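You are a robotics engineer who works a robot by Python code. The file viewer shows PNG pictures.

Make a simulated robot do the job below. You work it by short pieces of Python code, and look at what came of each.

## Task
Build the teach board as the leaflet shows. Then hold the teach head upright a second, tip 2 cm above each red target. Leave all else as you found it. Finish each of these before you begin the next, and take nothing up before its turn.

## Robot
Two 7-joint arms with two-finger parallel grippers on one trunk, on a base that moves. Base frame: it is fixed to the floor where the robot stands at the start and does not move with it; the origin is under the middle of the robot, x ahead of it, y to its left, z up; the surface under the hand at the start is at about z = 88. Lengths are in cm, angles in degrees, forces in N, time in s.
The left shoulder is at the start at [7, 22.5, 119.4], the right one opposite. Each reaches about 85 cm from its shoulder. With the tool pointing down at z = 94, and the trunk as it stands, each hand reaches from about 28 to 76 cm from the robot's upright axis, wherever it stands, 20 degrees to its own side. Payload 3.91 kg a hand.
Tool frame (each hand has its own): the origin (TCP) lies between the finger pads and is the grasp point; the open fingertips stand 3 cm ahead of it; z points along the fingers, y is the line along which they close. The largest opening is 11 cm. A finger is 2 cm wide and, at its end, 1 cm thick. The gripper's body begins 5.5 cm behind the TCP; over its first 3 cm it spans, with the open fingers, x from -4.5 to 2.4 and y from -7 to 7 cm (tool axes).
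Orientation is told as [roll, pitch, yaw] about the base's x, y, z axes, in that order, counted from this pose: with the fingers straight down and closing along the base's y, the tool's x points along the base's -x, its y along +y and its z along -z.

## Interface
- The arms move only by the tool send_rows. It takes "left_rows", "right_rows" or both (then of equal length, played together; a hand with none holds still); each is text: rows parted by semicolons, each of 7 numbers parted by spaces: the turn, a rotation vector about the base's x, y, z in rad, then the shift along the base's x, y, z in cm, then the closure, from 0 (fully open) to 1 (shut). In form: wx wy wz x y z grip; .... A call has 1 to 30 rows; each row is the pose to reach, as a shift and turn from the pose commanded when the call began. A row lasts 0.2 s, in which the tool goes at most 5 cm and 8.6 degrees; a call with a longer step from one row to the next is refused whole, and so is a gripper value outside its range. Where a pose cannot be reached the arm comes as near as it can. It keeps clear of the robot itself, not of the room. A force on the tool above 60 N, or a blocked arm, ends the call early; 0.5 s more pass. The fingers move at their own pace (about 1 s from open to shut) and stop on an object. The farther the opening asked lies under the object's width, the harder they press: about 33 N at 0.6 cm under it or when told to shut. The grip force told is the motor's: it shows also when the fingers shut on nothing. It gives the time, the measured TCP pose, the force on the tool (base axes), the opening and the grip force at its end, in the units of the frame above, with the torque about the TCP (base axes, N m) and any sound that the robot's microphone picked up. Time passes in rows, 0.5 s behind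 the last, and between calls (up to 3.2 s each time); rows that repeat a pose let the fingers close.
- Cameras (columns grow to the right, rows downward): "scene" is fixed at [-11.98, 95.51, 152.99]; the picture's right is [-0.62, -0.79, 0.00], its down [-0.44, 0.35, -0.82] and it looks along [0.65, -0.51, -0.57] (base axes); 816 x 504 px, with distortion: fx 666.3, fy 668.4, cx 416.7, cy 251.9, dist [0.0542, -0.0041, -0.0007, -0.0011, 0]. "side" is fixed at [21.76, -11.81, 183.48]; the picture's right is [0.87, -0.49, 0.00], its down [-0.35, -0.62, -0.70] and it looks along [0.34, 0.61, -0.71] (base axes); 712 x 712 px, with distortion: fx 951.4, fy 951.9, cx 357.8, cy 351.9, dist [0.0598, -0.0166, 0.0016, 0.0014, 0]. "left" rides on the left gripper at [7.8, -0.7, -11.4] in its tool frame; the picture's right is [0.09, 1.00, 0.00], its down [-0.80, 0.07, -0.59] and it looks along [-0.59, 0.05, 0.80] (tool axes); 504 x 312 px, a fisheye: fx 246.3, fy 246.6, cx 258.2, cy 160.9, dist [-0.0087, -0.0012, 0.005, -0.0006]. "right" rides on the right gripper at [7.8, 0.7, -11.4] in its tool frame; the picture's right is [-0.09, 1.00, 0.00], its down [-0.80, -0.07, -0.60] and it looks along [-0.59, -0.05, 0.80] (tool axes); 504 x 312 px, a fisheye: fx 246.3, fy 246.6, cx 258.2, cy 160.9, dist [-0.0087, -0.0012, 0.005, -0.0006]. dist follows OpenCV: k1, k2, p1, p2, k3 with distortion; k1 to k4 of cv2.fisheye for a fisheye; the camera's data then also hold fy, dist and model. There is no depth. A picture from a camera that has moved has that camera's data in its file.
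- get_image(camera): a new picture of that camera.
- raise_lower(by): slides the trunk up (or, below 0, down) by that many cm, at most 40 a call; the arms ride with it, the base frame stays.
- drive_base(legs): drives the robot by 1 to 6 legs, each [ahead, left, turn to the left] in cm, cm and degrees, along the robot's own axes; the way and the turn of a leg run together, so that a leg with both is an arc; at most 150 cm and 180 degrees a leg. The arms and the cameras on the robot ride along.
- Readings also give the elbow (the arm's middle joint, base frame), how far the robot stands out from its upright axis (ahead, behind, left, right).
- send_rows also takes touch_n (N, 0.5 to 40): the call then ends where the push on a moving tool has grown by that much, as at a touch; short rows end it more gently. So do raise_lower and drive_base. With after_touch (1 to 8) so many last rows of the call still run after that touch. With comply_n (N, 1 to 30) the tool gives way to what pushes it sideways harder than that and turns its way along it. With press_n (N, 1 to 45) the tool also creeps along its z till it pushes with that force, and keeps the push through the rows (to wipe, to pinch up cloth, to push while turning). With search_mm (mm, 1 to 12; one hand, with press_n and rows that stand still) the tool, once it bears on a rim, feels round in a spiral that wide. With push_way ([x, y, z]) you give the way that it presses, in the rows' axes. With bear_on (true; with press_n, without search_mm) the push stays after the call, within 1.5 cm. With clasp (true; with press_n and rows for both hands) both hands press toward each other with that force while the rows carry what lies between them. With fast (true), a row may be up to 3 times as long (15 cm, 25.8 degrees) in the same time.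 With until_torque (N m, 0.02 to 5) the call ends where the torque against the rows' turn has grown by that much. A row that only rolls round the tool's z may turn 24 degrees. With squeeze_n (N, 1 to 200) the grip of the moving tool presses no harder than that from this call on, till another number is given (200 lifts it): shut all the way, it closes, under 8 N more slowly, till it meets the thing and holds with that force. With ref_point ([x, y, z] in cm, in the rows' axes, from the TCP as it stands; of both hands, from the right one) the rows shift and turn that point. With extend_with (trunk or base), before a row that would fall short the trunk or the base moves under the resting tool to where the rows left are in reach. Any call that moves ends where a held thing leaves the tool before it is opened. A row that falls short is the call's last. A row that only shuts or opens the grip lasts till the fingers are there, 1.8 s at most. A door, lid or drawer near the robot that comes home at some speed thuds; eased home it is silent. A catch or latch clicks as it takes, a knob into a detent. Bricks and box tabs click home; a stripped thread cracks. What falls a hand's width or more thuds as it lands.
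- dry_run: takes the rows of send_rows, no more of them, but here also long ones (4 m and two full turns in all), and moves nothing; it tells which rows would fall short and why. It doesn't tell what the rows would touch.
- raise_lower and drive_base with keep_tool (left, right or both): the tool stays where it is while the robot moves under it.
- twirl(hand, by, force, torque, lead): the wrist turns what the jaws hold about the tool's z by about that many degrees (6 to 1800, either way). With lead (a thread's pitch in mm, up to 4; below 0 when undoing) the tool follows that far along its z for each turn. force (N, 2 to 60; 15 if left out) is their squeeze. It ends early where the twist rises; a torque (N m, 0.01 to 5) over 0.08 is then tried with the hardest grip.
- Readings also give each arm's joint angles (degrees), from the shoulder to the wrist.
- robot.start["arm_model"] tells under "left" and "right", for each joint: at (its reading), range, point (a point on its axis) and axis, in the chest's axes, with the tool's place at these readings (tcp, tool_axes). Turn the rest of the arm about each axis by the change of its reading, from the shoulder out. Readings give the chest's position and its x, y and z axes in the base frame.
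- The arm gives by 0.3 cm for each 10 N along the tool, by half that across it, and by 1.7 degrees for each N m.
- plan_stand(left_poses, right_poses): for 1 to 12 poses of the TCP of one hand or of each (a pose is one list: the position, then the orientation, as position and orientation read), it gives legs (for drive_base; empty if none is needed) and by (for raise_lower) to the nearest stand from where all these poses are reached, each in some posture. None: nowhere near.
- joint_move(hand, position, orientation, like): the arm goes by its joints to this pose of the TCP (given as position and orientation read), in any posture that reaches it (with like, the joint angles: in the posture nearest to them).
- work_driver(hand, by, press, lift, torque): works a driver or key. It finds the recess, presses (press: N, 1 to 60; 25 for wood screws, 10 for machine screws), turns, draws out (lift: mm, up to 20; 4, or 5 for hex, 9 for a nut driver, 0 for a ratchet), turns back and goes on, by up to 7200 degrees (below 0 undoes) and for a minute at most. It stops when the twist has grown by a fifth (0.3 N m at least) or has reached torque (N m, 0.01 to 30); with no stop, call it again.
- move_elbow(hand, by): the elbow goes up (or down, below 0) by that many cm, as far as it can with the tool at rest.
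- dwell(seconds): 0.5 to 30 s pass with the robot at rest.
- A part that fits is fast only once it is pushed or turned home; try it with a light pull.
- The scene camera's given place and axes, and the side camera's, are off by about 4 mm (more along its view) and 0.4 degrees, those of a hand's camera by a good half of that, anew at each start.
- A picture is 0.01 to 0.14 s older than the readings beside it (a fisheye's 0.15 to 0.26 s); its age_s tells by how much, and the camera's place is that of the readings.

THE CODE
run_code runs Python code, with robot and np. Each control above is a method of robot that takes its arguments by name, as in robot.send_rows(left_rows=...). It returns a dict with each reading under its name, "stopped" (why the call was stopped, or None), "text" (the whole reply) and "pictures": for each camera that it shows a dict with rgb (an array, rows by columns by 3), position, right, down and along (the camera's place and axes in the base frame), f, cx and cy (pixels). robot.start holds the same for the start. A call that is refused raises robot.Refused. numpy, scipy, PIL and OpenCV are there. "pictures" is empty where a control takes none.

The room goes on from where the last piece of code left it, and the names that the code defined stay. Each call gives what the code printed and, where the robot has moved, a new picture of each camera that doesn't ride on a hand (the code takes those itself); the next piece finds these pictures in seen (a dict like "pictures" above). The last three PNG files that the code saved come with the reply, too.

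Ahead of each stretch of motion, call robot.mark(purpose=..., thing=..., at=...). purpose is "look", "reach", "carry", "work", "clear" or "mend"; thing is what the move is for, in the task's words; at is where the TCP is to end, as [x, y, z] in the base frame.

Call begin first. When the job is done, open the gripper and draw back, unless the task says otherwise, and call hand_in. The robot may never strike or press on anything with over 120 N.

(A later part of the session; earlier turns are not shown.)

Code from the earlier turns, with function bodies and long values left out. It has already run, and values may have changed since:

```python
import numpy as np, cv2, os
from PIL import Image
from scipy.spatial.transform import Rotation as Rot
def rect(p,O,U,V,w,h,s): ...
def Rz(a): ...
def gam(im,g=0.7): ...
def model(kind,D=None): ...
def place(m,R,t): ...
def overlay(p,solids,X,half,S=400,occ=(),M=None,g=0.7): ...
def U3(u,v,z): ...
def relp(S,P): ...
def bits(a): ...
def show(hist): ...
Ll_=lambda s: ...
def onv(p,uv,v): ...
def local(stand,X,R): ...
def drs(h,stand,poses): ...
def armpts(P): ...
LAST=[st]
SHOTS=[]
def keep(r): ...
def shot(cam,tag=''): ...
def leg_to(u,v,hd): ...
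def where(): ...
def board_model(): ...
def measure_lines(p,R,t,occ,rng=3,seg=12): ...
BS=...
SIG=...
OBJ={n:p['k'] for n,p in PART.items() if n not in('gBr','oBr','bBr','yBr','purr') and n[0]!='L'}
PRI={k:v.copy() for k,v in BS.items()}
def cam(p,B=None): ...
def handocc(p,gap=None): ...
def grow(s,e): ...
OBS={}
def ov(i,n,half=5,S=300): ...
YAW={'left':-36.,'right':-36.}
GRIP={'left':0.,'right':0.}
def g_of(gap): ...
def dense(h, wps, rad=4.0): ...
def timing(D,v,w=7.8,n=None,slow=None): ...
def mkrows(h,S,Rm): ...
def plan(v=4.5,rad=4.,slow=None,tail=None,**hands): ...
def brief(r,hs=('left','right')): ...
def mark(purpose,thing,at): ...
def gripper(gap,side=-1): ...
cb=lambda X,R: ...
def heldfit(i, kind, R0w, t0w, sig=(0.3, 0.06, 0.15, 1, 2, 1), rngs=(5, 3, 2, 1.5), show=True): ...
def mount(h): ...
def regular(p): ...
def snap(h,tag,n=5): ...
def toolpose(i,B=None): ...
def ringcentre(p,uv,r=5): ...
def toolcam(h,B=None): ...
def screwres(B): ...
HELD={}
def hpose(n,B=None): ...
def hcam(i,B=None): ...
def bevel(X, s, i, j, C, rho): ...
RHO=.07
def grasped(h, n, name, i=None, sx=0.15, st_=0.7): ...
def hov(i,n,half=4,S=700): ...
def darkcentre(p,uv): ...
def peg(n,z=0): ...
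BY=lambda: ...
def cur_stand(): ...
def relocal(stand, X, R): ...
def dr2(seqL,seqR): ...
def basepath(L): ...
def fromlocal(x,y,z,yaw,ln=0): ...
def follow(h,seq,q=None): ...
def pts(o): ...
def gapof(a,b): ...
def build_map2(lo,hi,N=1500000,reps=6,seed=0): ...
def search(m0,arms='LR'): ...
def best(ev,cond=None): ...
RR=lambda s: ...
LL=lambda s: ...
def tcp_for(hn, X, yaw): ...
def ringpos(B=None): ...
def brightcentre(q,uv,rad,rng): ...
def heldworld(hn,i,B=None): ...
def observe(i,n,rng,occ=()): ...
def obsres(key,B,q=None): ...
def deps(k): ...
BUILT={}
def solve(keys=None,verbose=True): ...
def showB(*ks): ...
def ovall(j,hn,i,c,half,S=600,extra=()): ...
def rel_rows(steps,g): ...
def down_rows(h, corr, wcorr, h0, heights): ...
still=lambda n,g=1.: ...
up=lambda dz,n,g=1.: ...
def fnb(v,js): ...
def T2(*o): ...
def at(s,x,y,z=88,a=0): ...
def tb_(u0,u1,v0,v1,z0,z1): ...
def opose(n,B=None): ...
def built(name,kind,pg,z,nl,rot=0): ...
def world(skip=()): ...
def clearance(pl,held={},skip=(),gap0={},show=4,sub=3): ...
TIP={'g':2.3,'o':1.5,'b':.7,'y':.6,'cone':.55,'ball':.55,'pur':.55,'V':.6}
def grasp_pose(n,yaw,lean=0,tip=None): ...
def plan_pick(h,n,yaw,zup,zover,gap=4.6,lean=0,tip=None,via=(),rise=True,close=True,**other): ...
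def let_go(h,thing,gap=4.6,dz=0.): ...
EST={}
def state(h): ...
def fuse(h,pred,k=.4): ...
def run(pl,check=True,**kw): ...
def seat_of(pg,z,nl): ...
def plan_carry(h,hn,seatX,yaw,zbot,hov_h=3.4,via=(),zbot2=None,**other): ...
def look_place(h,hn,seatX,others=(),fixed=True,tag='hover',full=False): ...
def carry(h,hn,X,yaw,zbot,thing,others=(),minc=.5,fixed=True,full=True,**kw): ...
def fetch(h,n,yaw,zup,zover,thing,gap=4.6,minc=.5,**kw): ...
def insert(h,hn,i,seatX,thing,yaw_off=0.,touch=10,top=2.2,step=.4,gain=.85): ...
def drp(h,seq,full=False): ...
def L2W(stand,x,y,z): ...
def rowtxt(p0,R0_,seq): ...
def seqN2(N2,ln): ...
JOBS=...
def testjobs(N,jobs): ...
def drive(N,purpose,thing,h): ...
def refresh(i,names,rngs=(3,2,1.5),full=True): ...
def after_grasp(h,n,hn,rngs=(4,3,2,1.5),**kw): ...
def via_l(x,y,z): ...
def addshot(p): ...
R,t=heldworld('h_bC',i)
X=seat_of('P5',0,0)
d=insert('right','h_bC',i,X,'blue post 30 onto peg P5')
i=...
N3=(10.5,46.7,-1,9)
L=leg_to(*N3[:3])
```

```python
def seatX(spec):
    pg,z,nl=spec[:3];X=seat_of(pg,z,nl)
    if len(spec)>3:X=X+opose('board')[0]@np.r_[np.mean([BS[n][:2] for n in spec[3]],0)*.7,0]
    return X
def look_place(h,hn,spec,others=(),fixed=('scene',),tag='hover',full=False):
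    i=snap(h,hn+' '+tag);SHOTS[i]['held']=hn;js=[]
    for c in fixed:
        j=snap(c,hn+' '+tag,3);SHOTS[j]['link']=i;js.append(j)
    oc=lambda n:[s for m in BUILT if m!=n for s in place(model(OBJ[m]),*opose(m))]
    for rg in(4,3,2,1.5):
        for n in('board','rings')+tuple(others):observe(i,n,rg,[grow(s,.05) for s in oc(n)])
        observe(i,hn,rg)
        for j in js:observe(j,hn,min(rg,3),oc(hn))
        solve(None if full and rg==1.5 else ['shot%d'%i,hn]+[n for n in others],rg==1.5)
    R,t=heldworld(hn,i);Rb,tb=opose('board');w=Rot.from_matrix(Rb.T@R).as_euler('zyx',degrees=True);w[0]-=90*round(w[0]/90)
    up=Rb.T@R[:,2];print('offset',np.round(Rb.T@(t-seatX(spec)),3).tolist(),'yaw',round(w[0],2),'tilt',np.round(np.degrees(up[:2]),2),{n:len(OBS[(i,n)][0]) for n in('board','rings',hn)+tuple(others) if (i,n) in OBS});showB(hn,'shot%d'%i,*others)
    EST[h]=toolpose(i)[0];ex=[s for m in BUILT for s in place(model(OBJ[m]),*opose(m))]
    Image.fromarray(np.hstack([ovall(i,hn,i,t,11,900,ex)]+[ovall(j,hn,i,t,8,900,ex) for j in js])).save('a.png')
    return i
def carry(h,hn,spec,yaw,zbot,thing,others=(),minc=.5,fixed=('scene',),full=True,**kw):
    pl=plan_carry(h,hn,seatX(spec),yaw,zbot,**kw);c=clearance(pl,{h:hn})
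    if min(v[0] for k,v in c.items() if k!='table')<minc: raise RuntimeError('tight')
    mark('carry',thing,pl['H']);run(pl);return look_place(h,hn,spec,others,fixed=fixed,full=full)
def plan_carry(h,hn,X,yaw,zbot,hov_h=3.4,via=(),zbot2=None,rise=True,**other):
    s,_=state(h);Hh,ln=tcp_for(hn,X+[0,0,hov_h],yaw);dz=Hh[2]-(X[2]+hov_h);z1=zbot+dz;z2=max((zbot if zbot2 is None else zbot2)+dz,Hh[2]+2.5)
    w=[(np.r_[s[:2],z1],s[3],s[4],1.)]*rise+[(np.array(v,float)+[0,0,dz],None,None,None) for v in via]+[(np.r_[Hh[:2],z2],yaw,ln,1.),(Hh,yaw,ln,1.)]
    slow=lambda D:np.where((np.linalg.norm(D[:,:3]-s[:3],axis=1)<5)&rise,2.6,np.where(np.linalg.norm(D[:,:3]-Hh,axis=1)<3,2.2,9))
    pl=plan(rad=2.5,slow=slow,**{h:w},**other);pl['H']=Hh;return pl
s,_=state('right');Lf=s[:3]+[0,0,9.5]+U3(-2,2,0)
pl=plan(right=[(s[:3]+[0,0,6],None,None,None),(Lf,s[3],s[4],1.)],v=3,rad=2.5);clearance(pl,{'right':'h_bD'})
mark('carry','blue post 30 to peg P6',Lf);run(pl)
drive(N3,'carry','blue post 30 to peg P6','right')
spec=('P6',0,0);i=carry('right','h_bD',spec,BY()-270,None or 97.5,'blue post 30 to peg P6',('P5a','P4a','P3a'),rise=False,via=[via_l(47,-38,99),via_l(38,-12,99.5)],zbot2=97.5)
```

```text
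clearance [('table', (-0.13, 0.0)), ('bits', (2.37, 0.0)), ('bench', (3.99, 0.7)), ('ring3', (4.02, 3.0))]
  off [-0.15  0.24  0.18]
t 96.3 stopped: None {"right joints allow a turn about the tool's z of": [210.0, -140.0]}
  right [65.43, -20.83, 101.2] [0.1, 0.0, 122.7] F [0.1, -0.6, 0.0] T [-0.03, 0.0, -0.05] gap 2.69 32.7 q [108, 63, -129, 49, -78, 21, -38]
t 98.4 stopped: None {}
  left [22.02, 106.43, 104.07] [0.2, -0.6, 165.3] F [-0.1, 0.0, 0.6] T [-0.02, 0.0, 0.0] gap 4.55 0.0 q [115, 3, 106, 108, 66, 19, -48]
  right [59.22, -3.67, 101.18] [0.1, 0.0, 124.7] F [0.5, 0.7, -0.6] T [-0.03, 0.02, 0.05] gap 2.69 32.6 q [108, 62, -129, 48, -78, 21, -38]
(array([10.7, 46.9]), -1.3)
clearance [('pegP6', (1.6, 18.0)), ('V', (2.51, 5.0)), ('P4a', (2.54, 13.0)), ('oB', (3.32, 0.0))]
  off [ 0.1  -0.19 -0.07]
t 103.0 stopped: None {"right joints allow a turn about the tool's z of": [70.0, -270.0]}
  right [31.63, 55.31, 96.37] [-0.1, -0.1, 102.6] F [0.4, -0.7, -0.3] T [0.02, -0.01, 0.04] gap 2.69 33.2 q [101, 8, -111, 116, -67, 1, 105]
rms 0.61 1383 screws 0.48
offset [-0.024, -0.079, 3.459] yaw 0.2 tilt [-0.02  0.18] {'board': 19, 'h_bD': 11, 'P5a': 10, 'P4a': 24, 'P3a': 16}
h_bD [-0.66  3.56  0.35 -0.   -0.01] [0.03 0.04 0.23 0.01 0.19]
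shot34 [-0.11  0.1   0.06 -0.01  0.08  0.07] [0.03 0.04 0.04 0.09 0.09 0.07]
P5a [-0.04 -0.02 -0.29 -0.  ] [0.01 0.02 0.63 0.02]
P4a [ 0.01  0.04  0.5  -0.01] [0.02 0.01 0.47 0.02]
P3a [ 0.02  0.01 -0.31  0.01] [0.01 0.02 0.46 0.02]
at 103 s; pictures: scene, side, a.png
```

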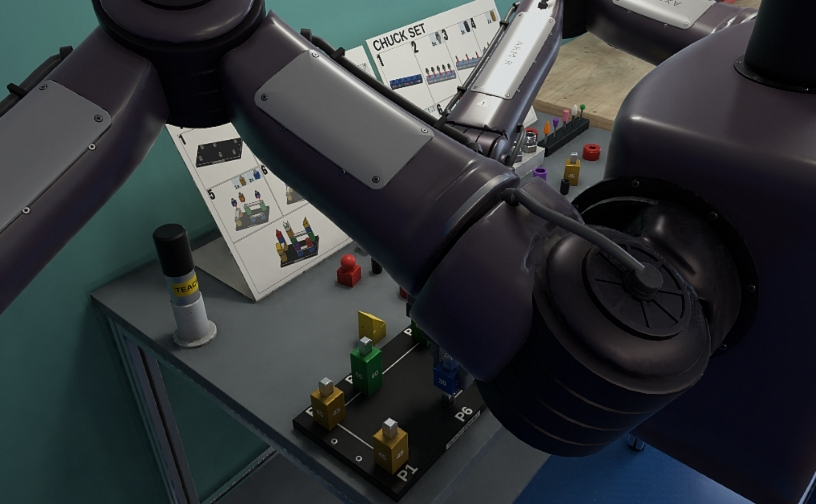

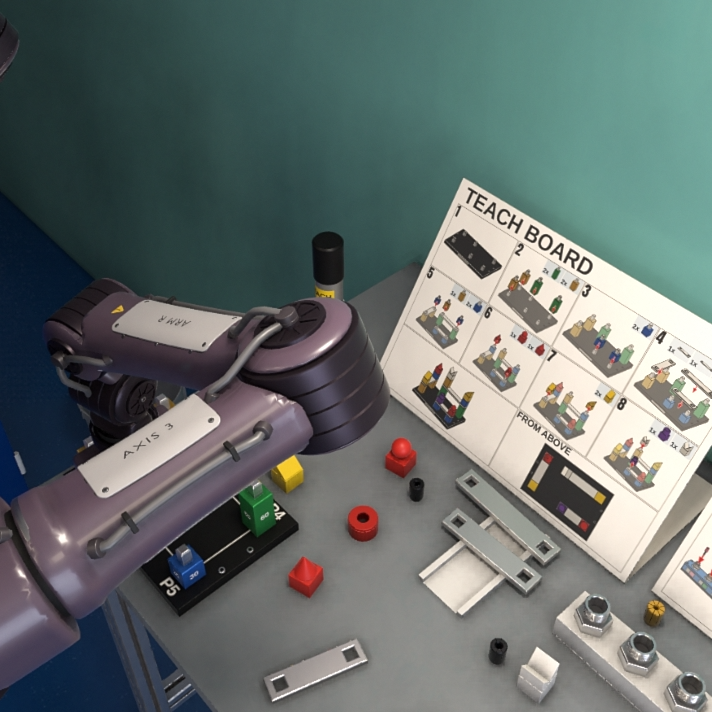

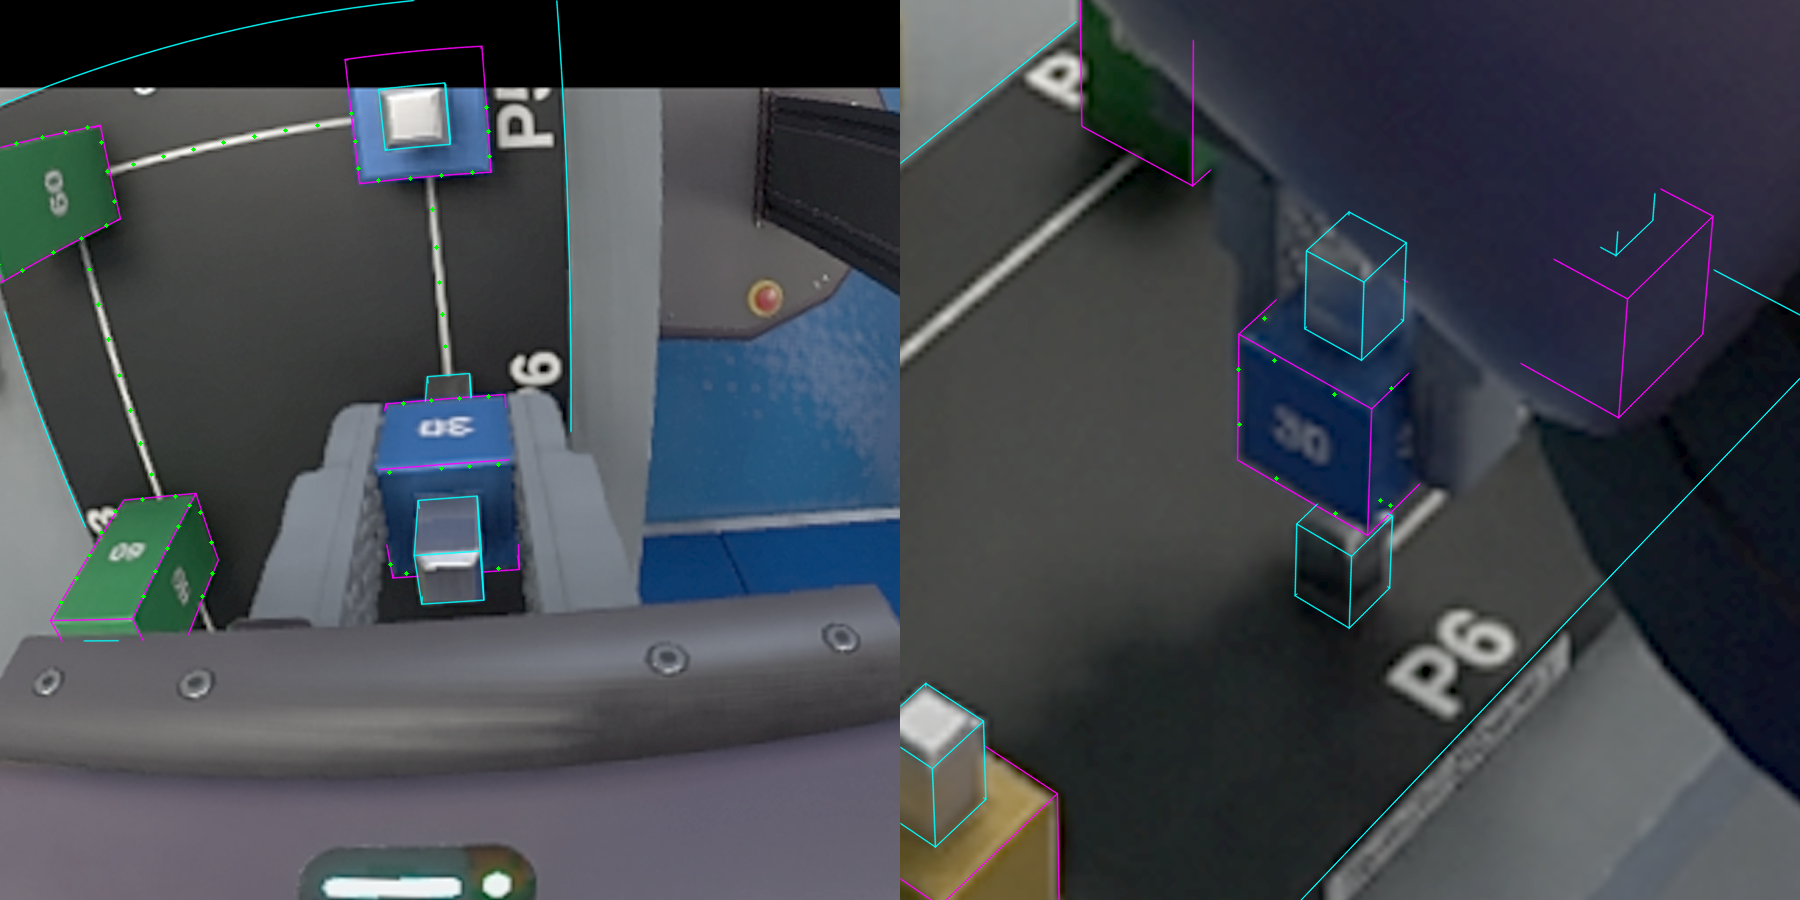

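```python
print(i,spec)
d=insert('right','h_bD',i,seatX(spec),'blue post 30 onto peg P6')
print(d)
if abs(d[2])<.2:
    built('P6a','b','P6',0,0); let_go('right','blue post 30 on P6',4.6)
```

```text
34 ('P6', 0, 0)
t 105.5 stopped in row 9 (right hand): F [-0.7, 3.0, -0.7] T [0.07, 0.04, 0.02] gap 2.69 {}
from seat [ 0.08 -0.    0.04]
[ 0.07592828 -0.00156861  0.03931561]
t 106.5 stopped: None {'left_mean force': [-0.17, 0.15, -0.43], 'right_mean force': [-0.77, 1.05, 0.22], "right joints allow a turn about the tool's z of": [70.0, -240.0]}
  right [31.6, 55.46, 92.93] [-0.1, 0.0, 102.2] F [-0.7, -0.7, 0.3] T [0.01, 0.02, -0.01] gap 4.61 0.1 q [97, 6, -115, 113, -65, -3, 104]
at 106 s; pictures: scene, side
```

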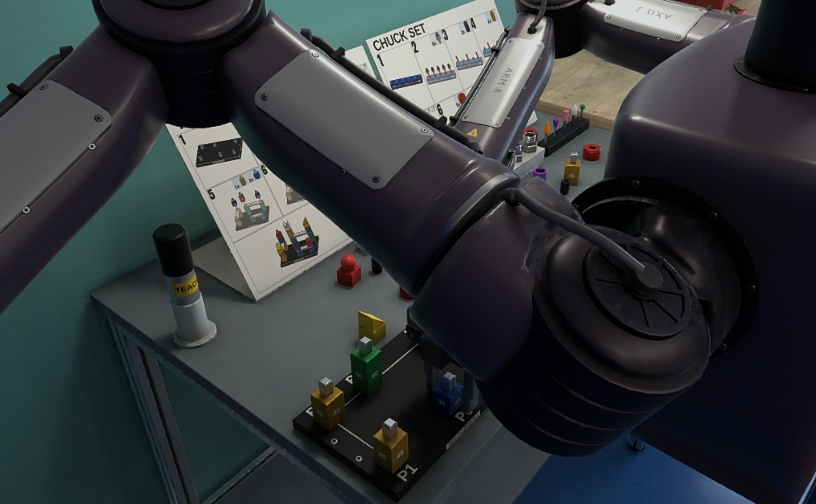

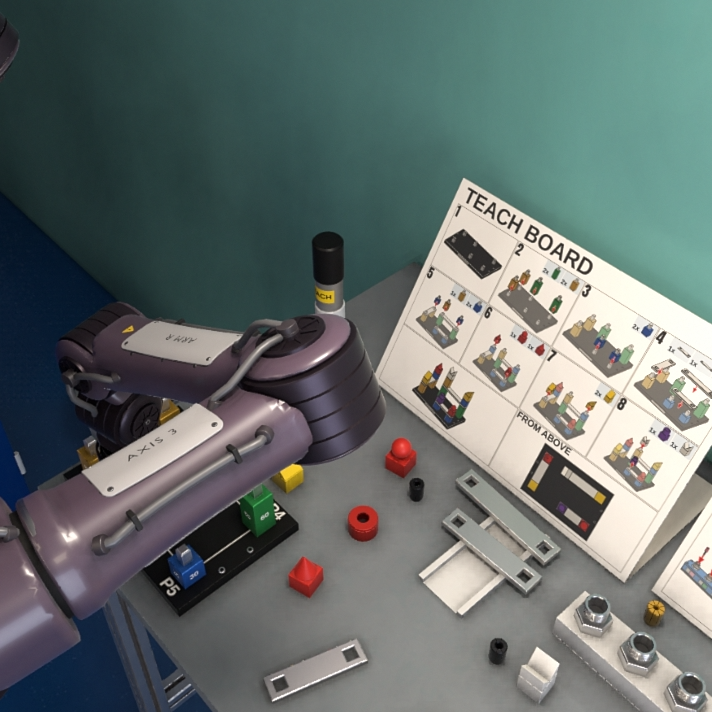

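```python
import inspect
j=snap('side','links',6)
q=cam(SHOTS[j])
ims=[]
for n in['LS','LM','LL']:
    R,t=opose(n);ims.append(overlay(q,place(model(OBJ[n]),R,t),t,10,600,g=.8))
Image.fromarray(np.hstack(ims)).save('a.png')
Image.fromarray(SHOTS[j]['rgb'].astype(np.uint8)[180:590,370:712]).resize((342*4,410*4),Image.LANCZOS).save('b.png')
```

```text
at 106 s; pictures: a.png, b.png
```

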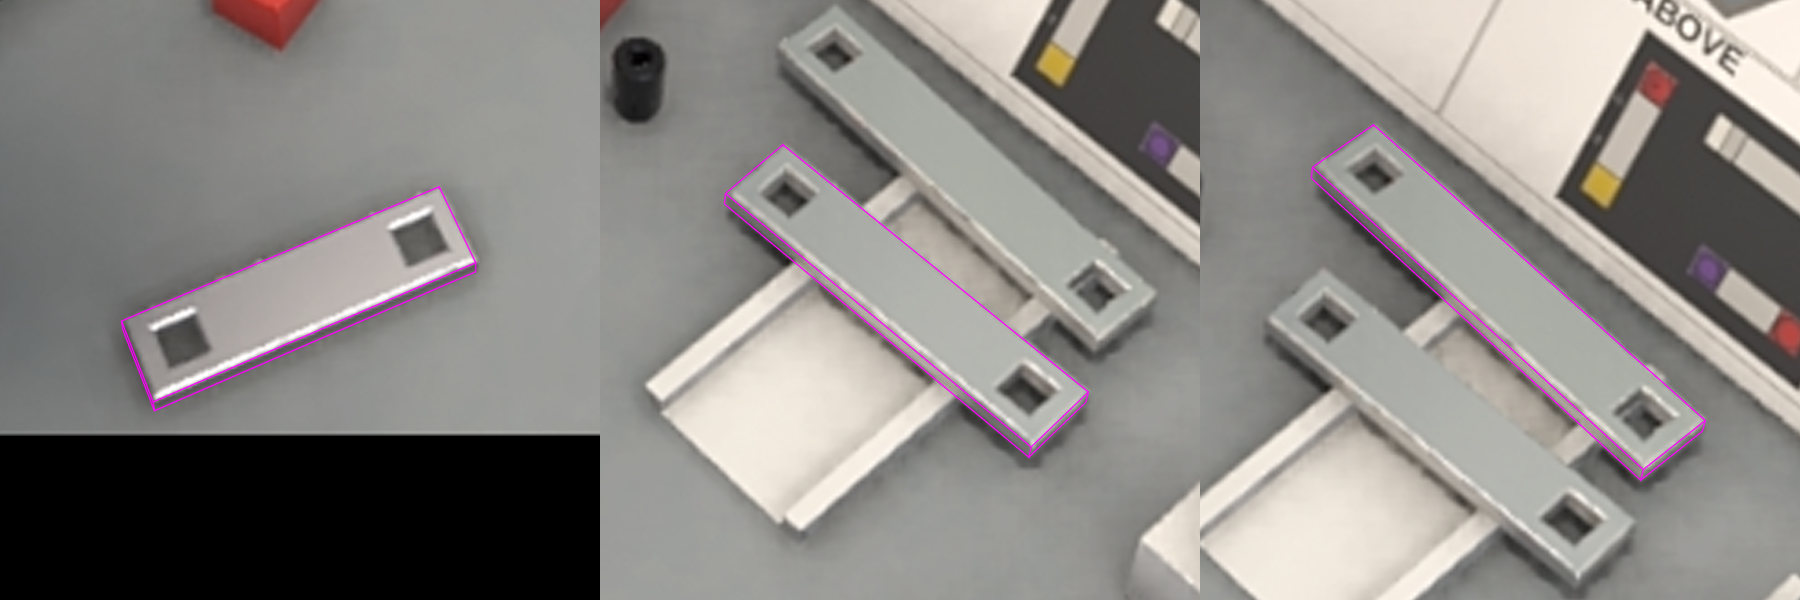

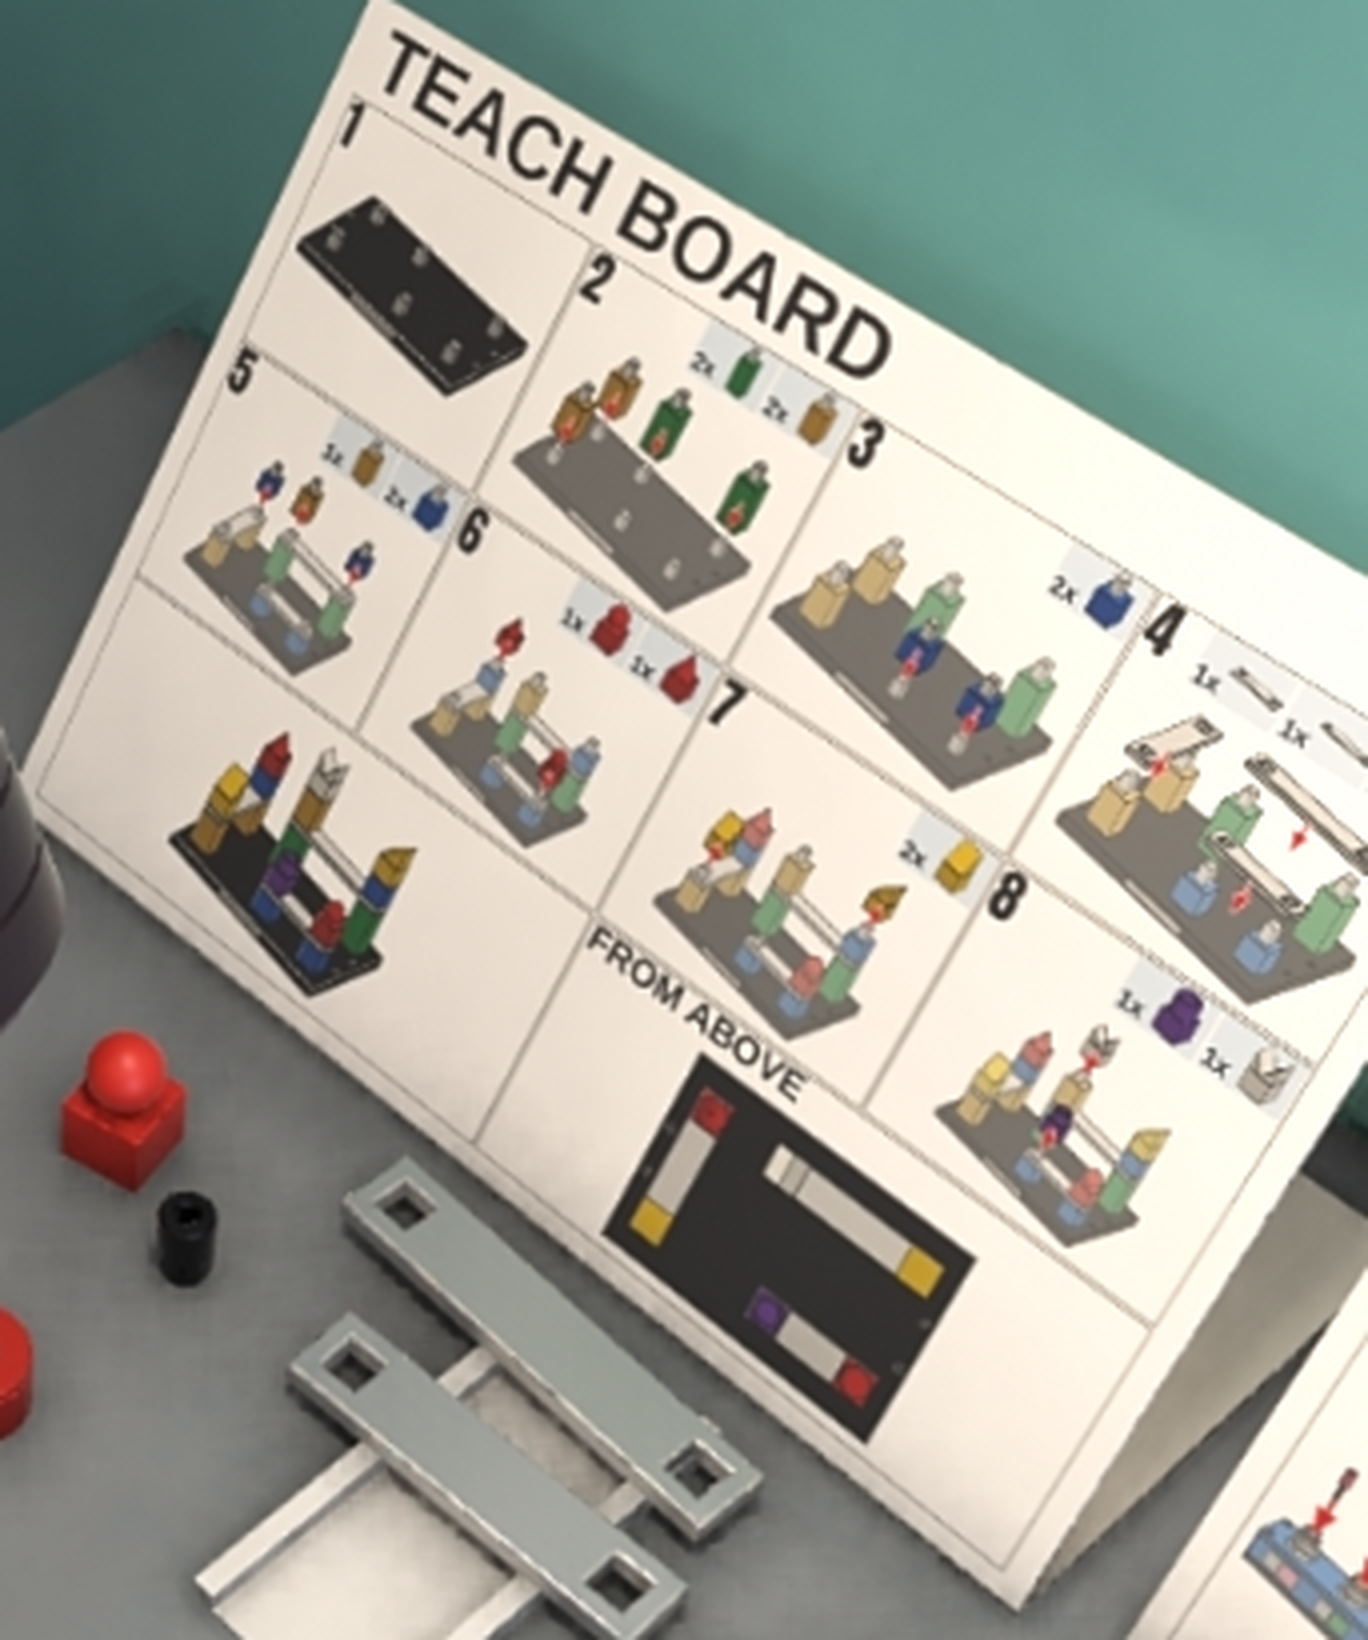

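```python
TIP.update({'L8':.12,'L10':-.25,'L12':-.25})
pl=plan_pick('right','LS',-185.1,99.2,96.0,gap=4.6,tip=1.4,close=False);c=clearance(pl);print(pl['n'],pl['G'])
assert min(v[0] for k,v in c.items() if k not in('table','LS'))>.5
mark('reach','short link',grasp_pose('LS',-185.1));run(pl)
i=snap('right','LS hover');refresh(i,['LS']);showB('LS','shot%d'%i,'zt','lt')
print(toolpose(i)[0],LAST[0]['right_position'],pl['G'])
R,t=opose('LS');M=[(0,0,0,0,uv) for uv in OBS[(i,'LS')][1]]
Image.fromarray(overlay(cam(SHOTS[i]),place(model('L8'),R,t),t,7,1000,M=M,g=.7)).save('a.png')
Image.fromarray(SHOTS[i]['rgb']).resize((1512,936),Image.LANCZOS).save('b.png')
```

```text
clearance [('board', (0.58, 0.0)), ('P6a', (0.88, 0.0)), ('LS', (0.9, 15.0)), ('P5a', (0.91, 6.0))]
15 [40.48656514 31.68273838 92.30138086]
  off [ 0.09 -0.07  0.16]
t 109.9 stopped: None {"right joints allow a turn about the tool's z of": [180.0, -160.0]}
  right [40.58, 31.61, 92.46] [0.0, -0.3, 175.1] F [0.2, -0.1, 0.0] T [0.0, 0.01, -0.02] gap 4.61 0.0 q [99, 58, -123, 123, -66, -9, -13]
rms 0.62 1433 screws 0.48
LS [40.36 31.76 -4.96  0.  ] [0.07 0.07 0.15 0.  ]
shot37 [ 0.04 -0.02 -0.07  0.    0.01 -0.01] [0.07 0.07 0.04 0.1  0.1  0.1 ]
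zt [87.91] [0.04]
lt [0.65] [0.1]
[40.62312181 31.53053452 92.37581856] [40.58, 31.61, 92.46] [40.48656514 31.68273838 92.30138086]
at 110 s; pictures: scene, side, a.png, b.png
```

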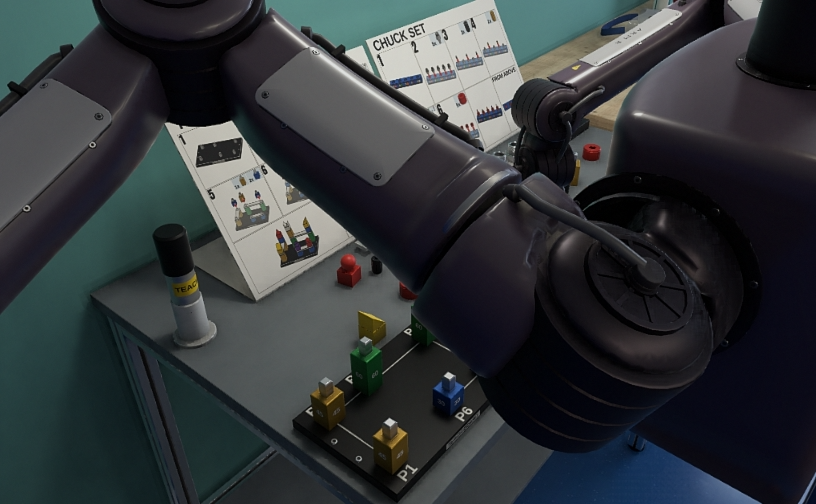

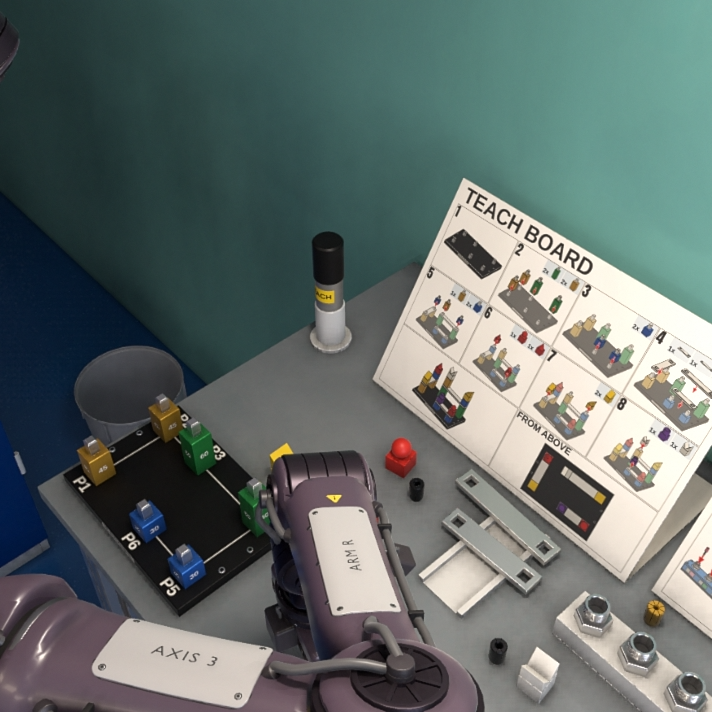

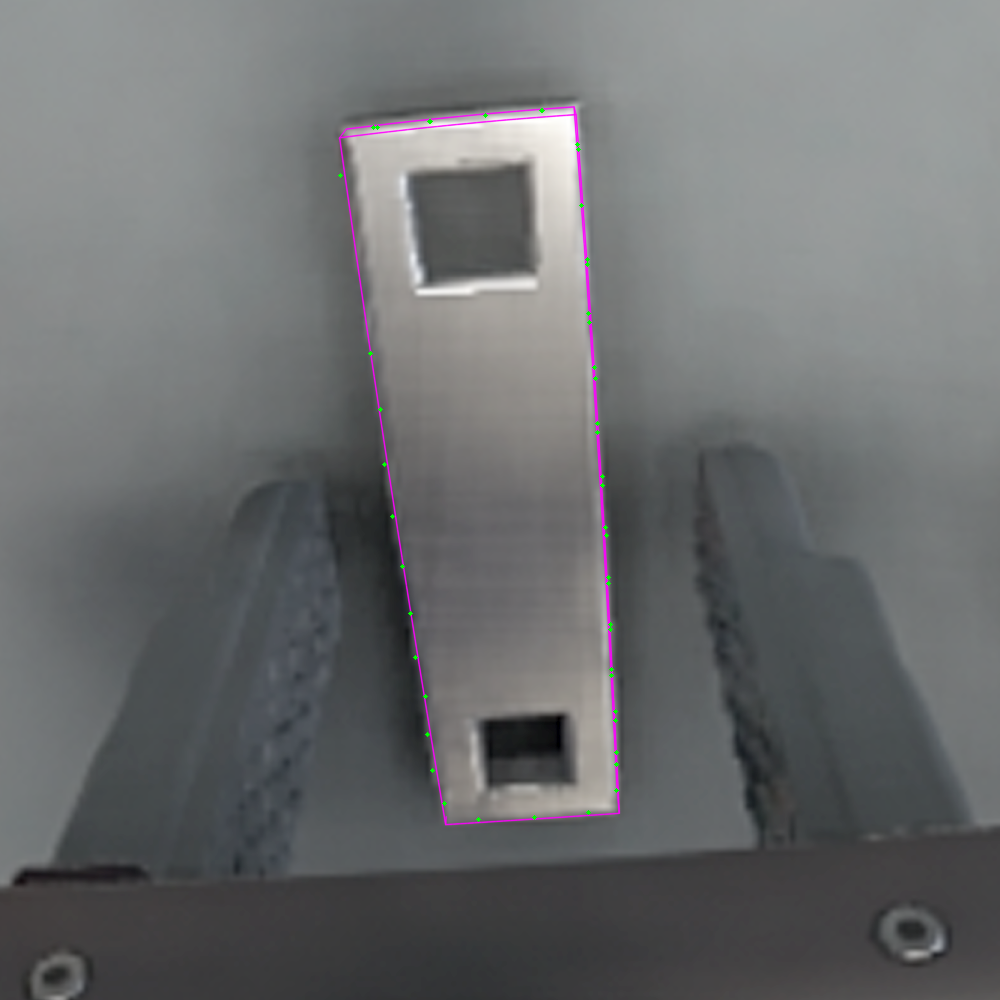

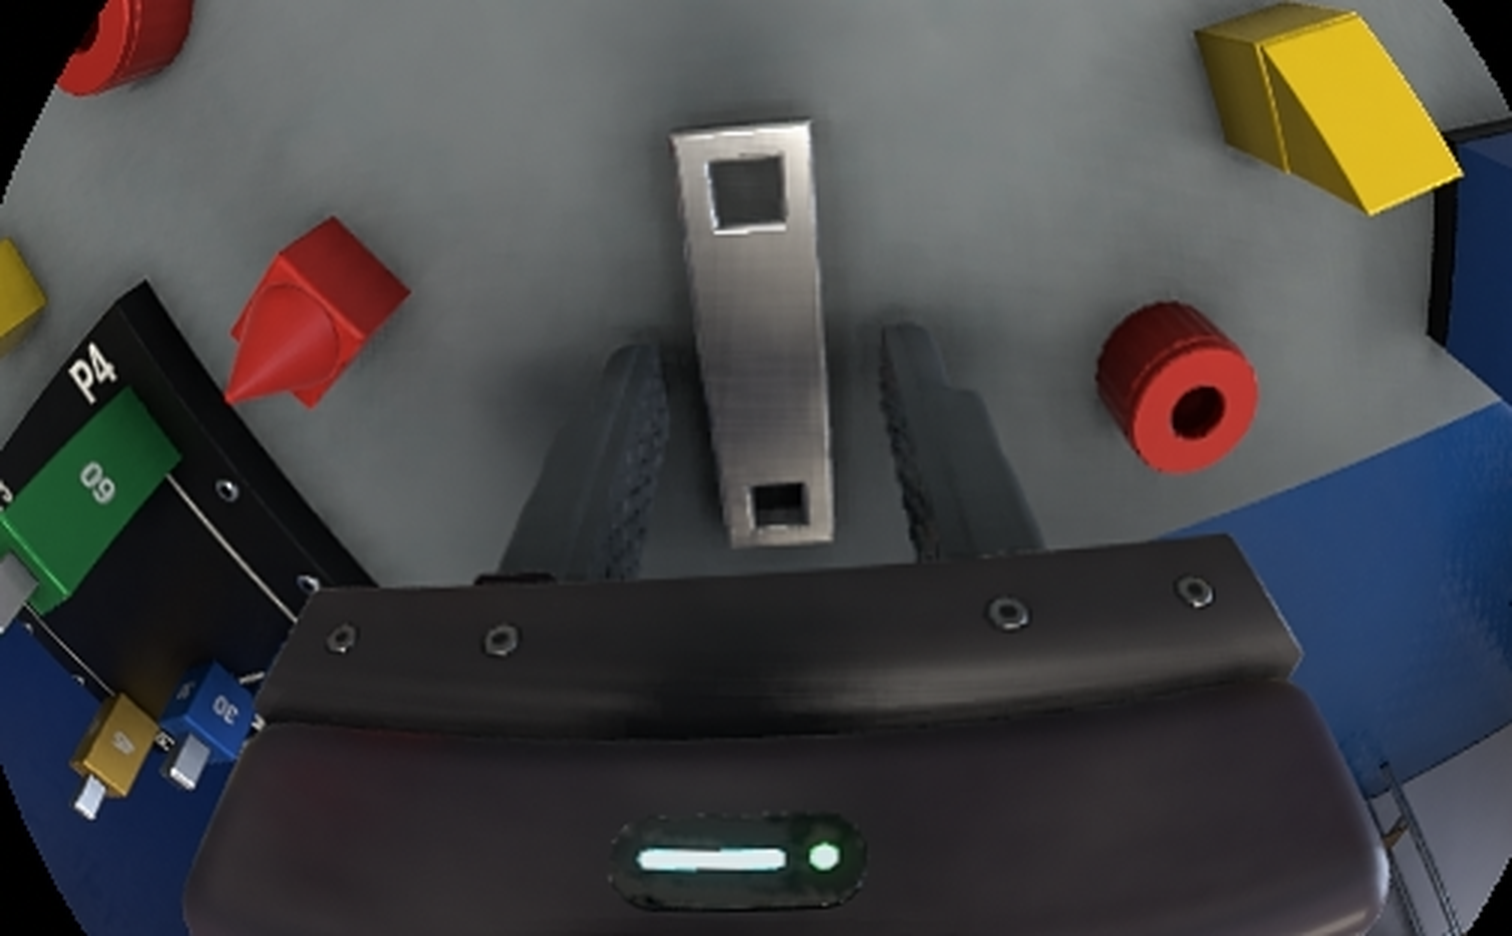

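```python
def down_grip(h,n,i,thing,tip=None,dyaw=None,nrow=2,hn=None):
    p0,Rm=toolpose(i);s,_=state(h);G=grasp_pose(n,s[3],0,tip);d=G-p0
    ya=np.degrees(np.arctan2(Rm[1,1],Rm[0,1]))-90;e=(BS[n][2]-ya+45)%90-45
    if dyaw is not None:e=dyaw
    print('move',np.round(d,2),'turn',round(e,2));w=np.array([0,0,np.radians(e)])
    rows=[(w*min(1,(k+1)/max(1,nrow-1)),np.r_[d[:2]*min(1,(k+1)/max(1,nrow-1)),d[2]*(k+1)/nrow]) for k in range(nrow)]
    mark('reach',thing,G)
    r=keep(robot.send_rows(**{h+'_rows':rel_rows(rows,GRIP[h])+'; '+rel_rows(rows[-1:],1.)}));GRIP[h]=1.;YAW[h]+=e;EST[h]=G.copy();brief(r,[h])
    k=after_grasp(h,n,'h_'+n);EST[h]=(EST[h]+toolpose(k)[0])/2;Image.fromarray(hov(k,'h_'+n,7.5 if n[0]=='L' else 4.5,900)).save('b.png');return k
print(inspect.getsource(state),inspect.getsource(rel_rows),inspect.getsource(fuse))
i=down_grip('right','LS',i,'short link',tip=.10)
```

```text
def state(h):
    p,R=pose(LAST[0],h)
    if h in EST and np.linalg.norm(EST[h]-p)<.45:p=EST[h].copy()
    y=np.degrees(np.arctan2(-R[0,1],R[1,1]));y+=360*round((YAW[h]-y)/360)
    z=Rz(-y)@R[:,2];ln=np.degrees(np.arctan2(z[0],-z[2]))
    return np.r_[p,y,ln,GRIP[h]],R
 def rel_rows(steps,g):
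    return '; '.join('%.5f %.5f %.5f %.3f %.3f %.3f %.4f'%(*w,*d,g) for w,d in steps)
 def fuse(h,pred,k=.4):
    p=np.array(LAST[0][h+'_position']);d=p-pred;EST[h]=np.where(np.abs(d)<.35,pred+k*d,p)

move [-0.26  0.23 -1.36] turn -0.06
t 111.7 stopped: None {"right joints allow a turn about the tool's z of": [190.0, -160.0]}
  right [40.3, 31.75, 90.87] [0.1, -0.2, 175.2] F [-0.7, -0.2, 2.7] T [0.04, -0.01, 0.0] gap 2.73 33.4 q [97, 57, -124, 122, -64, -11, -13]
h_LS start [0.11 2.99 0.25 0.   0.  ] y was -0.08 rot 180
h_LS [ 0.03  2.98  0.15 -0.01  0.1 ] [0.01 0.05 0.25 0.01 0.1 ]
at 112 s; pictures: scene, side, b.png
```

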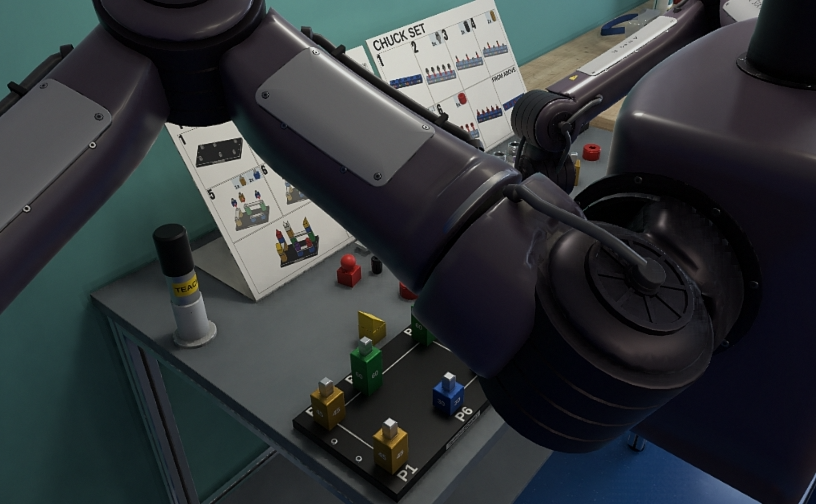

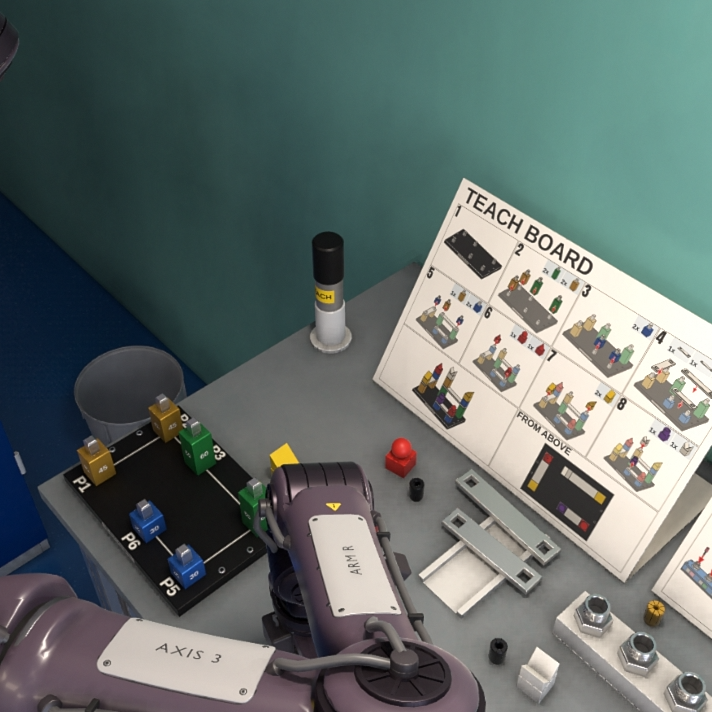

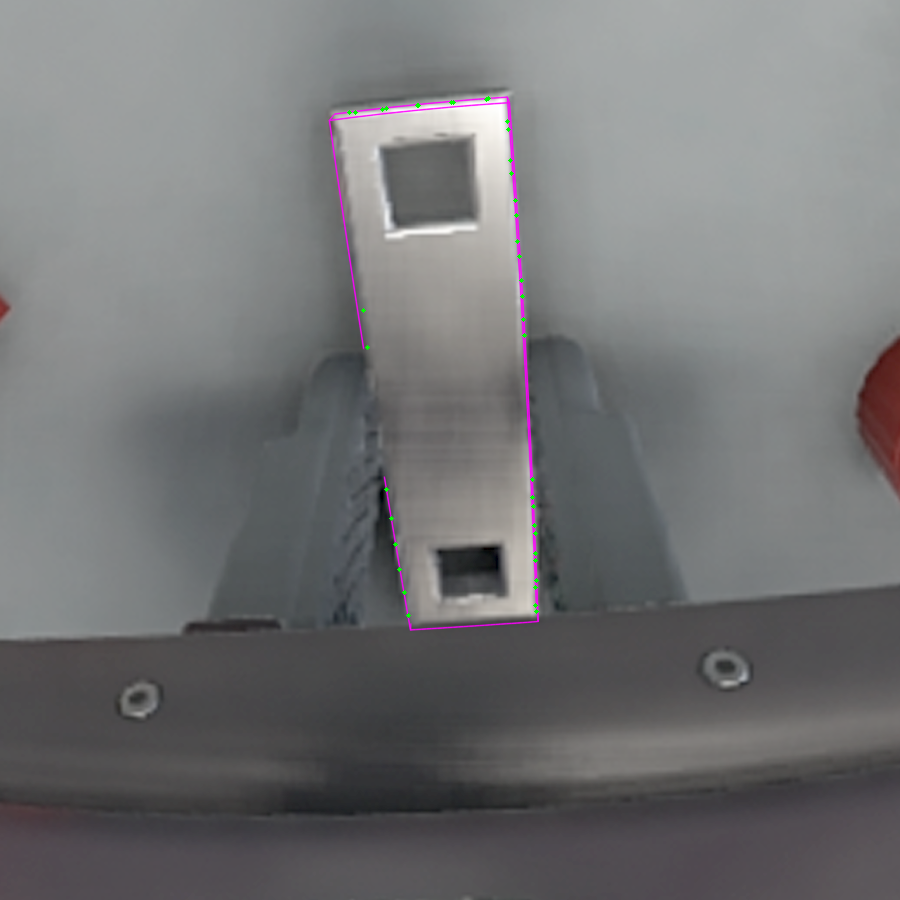

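```python
print(RHO)
def linkview(q,R,t,L,z,s=110,g=.8):
    W_=L+4;H_=4.
    im=rect(q,t+R@np.array([-W_/2,H_/2,z]),R[:,0],-R[:,1],W_,H_,s).copy();im=gam(im,g).copy()
    def P(x,y):return (int(round(((x+W_/2)*s-.5)*16)),int(round(((H_/2-y)*s-.5)*16)))
    for cx,wx,wy in[(0,L+2.8,2.8),(-L/2,1.5,1.5),(L/2,1.5,1.5)]:
        c=[P(cx+a*wx/2,b*wy/2) for a,b in[(-1,-1),(1,-1),(1,1),(-1,1)]]
        for k in range(4):cv2.line(im,c[k],c[(k+1)%4],(255,0,255),1,cv2.LINE_AA,4)
    return im
a=linkview(hcam(i),*hpose('h_LS'),8,.6);b=linkview(cam(SHOTS[i-1]),*opose('LS'),8,.6)
Image.fromarray(np.vstack([a,b])).save('a.png')
```

```text
0.07
at 112 s; pictures: a.png
```

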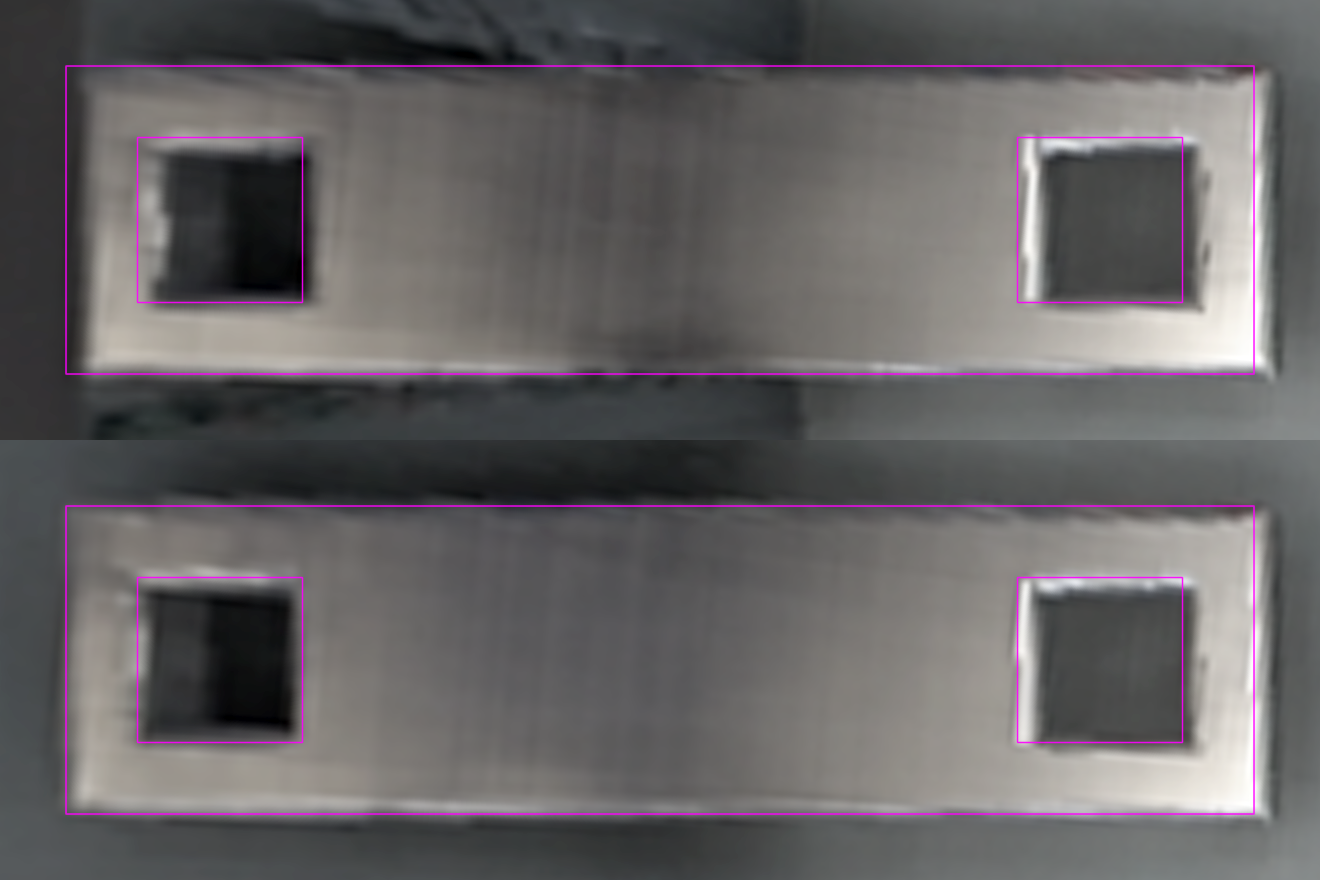

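```python
if 'model_old' not in globals(): model_old=model
def model(kind,D=None):
    m=model_old(kind,D)
    if kind[0]=='L' and '.' in kind:m[0]['E']=[(0,1),(2,3),(4,5),(6,7)]
    return m
def set_link_x(hn,i,x):
    h,k,rot=HELD[hn];HELD[hn]=(h,k if '.' in k else k+'.0',rot);BS[hn][0]=x;PRI[hn][0]=x;SIG[hn][0]=.015
    for rg in(2,1.5):observe(i,hn,rg);solve([hn],False)
    showB(hn)
set_link_x('h_LS',i,.12)
b0=BY();spec=('P5-P6',3,0)
i=carry('right','h_LS',spec,b0-270,96.3,'short link onto the blue posts P5 and P6',others=('P5a','P6a','P4a','P3a'),fixed=(),hov_h=3.0)
Image.fromarray(np.vstack([linkview(hcam(i),*hpose('h_LS'),8,.6)])).save('b.png')
```

```text
h_LS [ 0.12  2.97  0.19 -0.01  0.13] [0.01 0.05 0.25 0.01 0.1 ]
clearance [('table', (-0.04, 0.0)), ('P5a', (1.2, 15.0)), ('P6a', (1.2, 15.0)), ('pegP5', (4.17, 15.0))]
  off [-0.3   0.31 -0.02]
t 115.1 stopped: None {"right joints allow a turn about the tool's z of": [70.0, -290.0]}
  right [31.93, 52.68, 98.34] [0.1, -0.2, 102.3] F [-0.1, 0.1, -0.9] T [0.01, 0.0, 0.0] gap 2.73 33.2 q [104, 14, -111, 122, -68, 3, 105]
rms 0.62 1559 screws 0.49
offset [-0.011, 0.197, 3.245] yaw 0.05 tilt [ 0.06 -0.16] {'board': 11, 'rings': 4, 'h_LS': 33, 'P5a': 10, 'P4a': 29, 'P3a': 11}
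h_LS [ 0.12  2.93  0.07 -0.01  0.15] [0.01 0.04 0.24 0.01 0.08]
shot39 [ 0.19 -0.07  0.21 -0.01 -0.06  0.05] [0.03 0.04 0.04 0.08 0.09 0.07]
P5a [-0.04 -0.01 -0.11 -0.  ] [0.01 0.01 0.51 0.02]
P6a [-0.  0.  0. -0.] [0.04 0.04 1.5  0.02]
P4a [ 0.    0.04  0.54 -0.01] [0.02 0.01 0.34 0.02]
P3a [ 0.03  0.01 -0.28  0.01] [0.01 0.02 0.43 0.02]
at 115 s; pictures: scene, side, a.png, b.png
```

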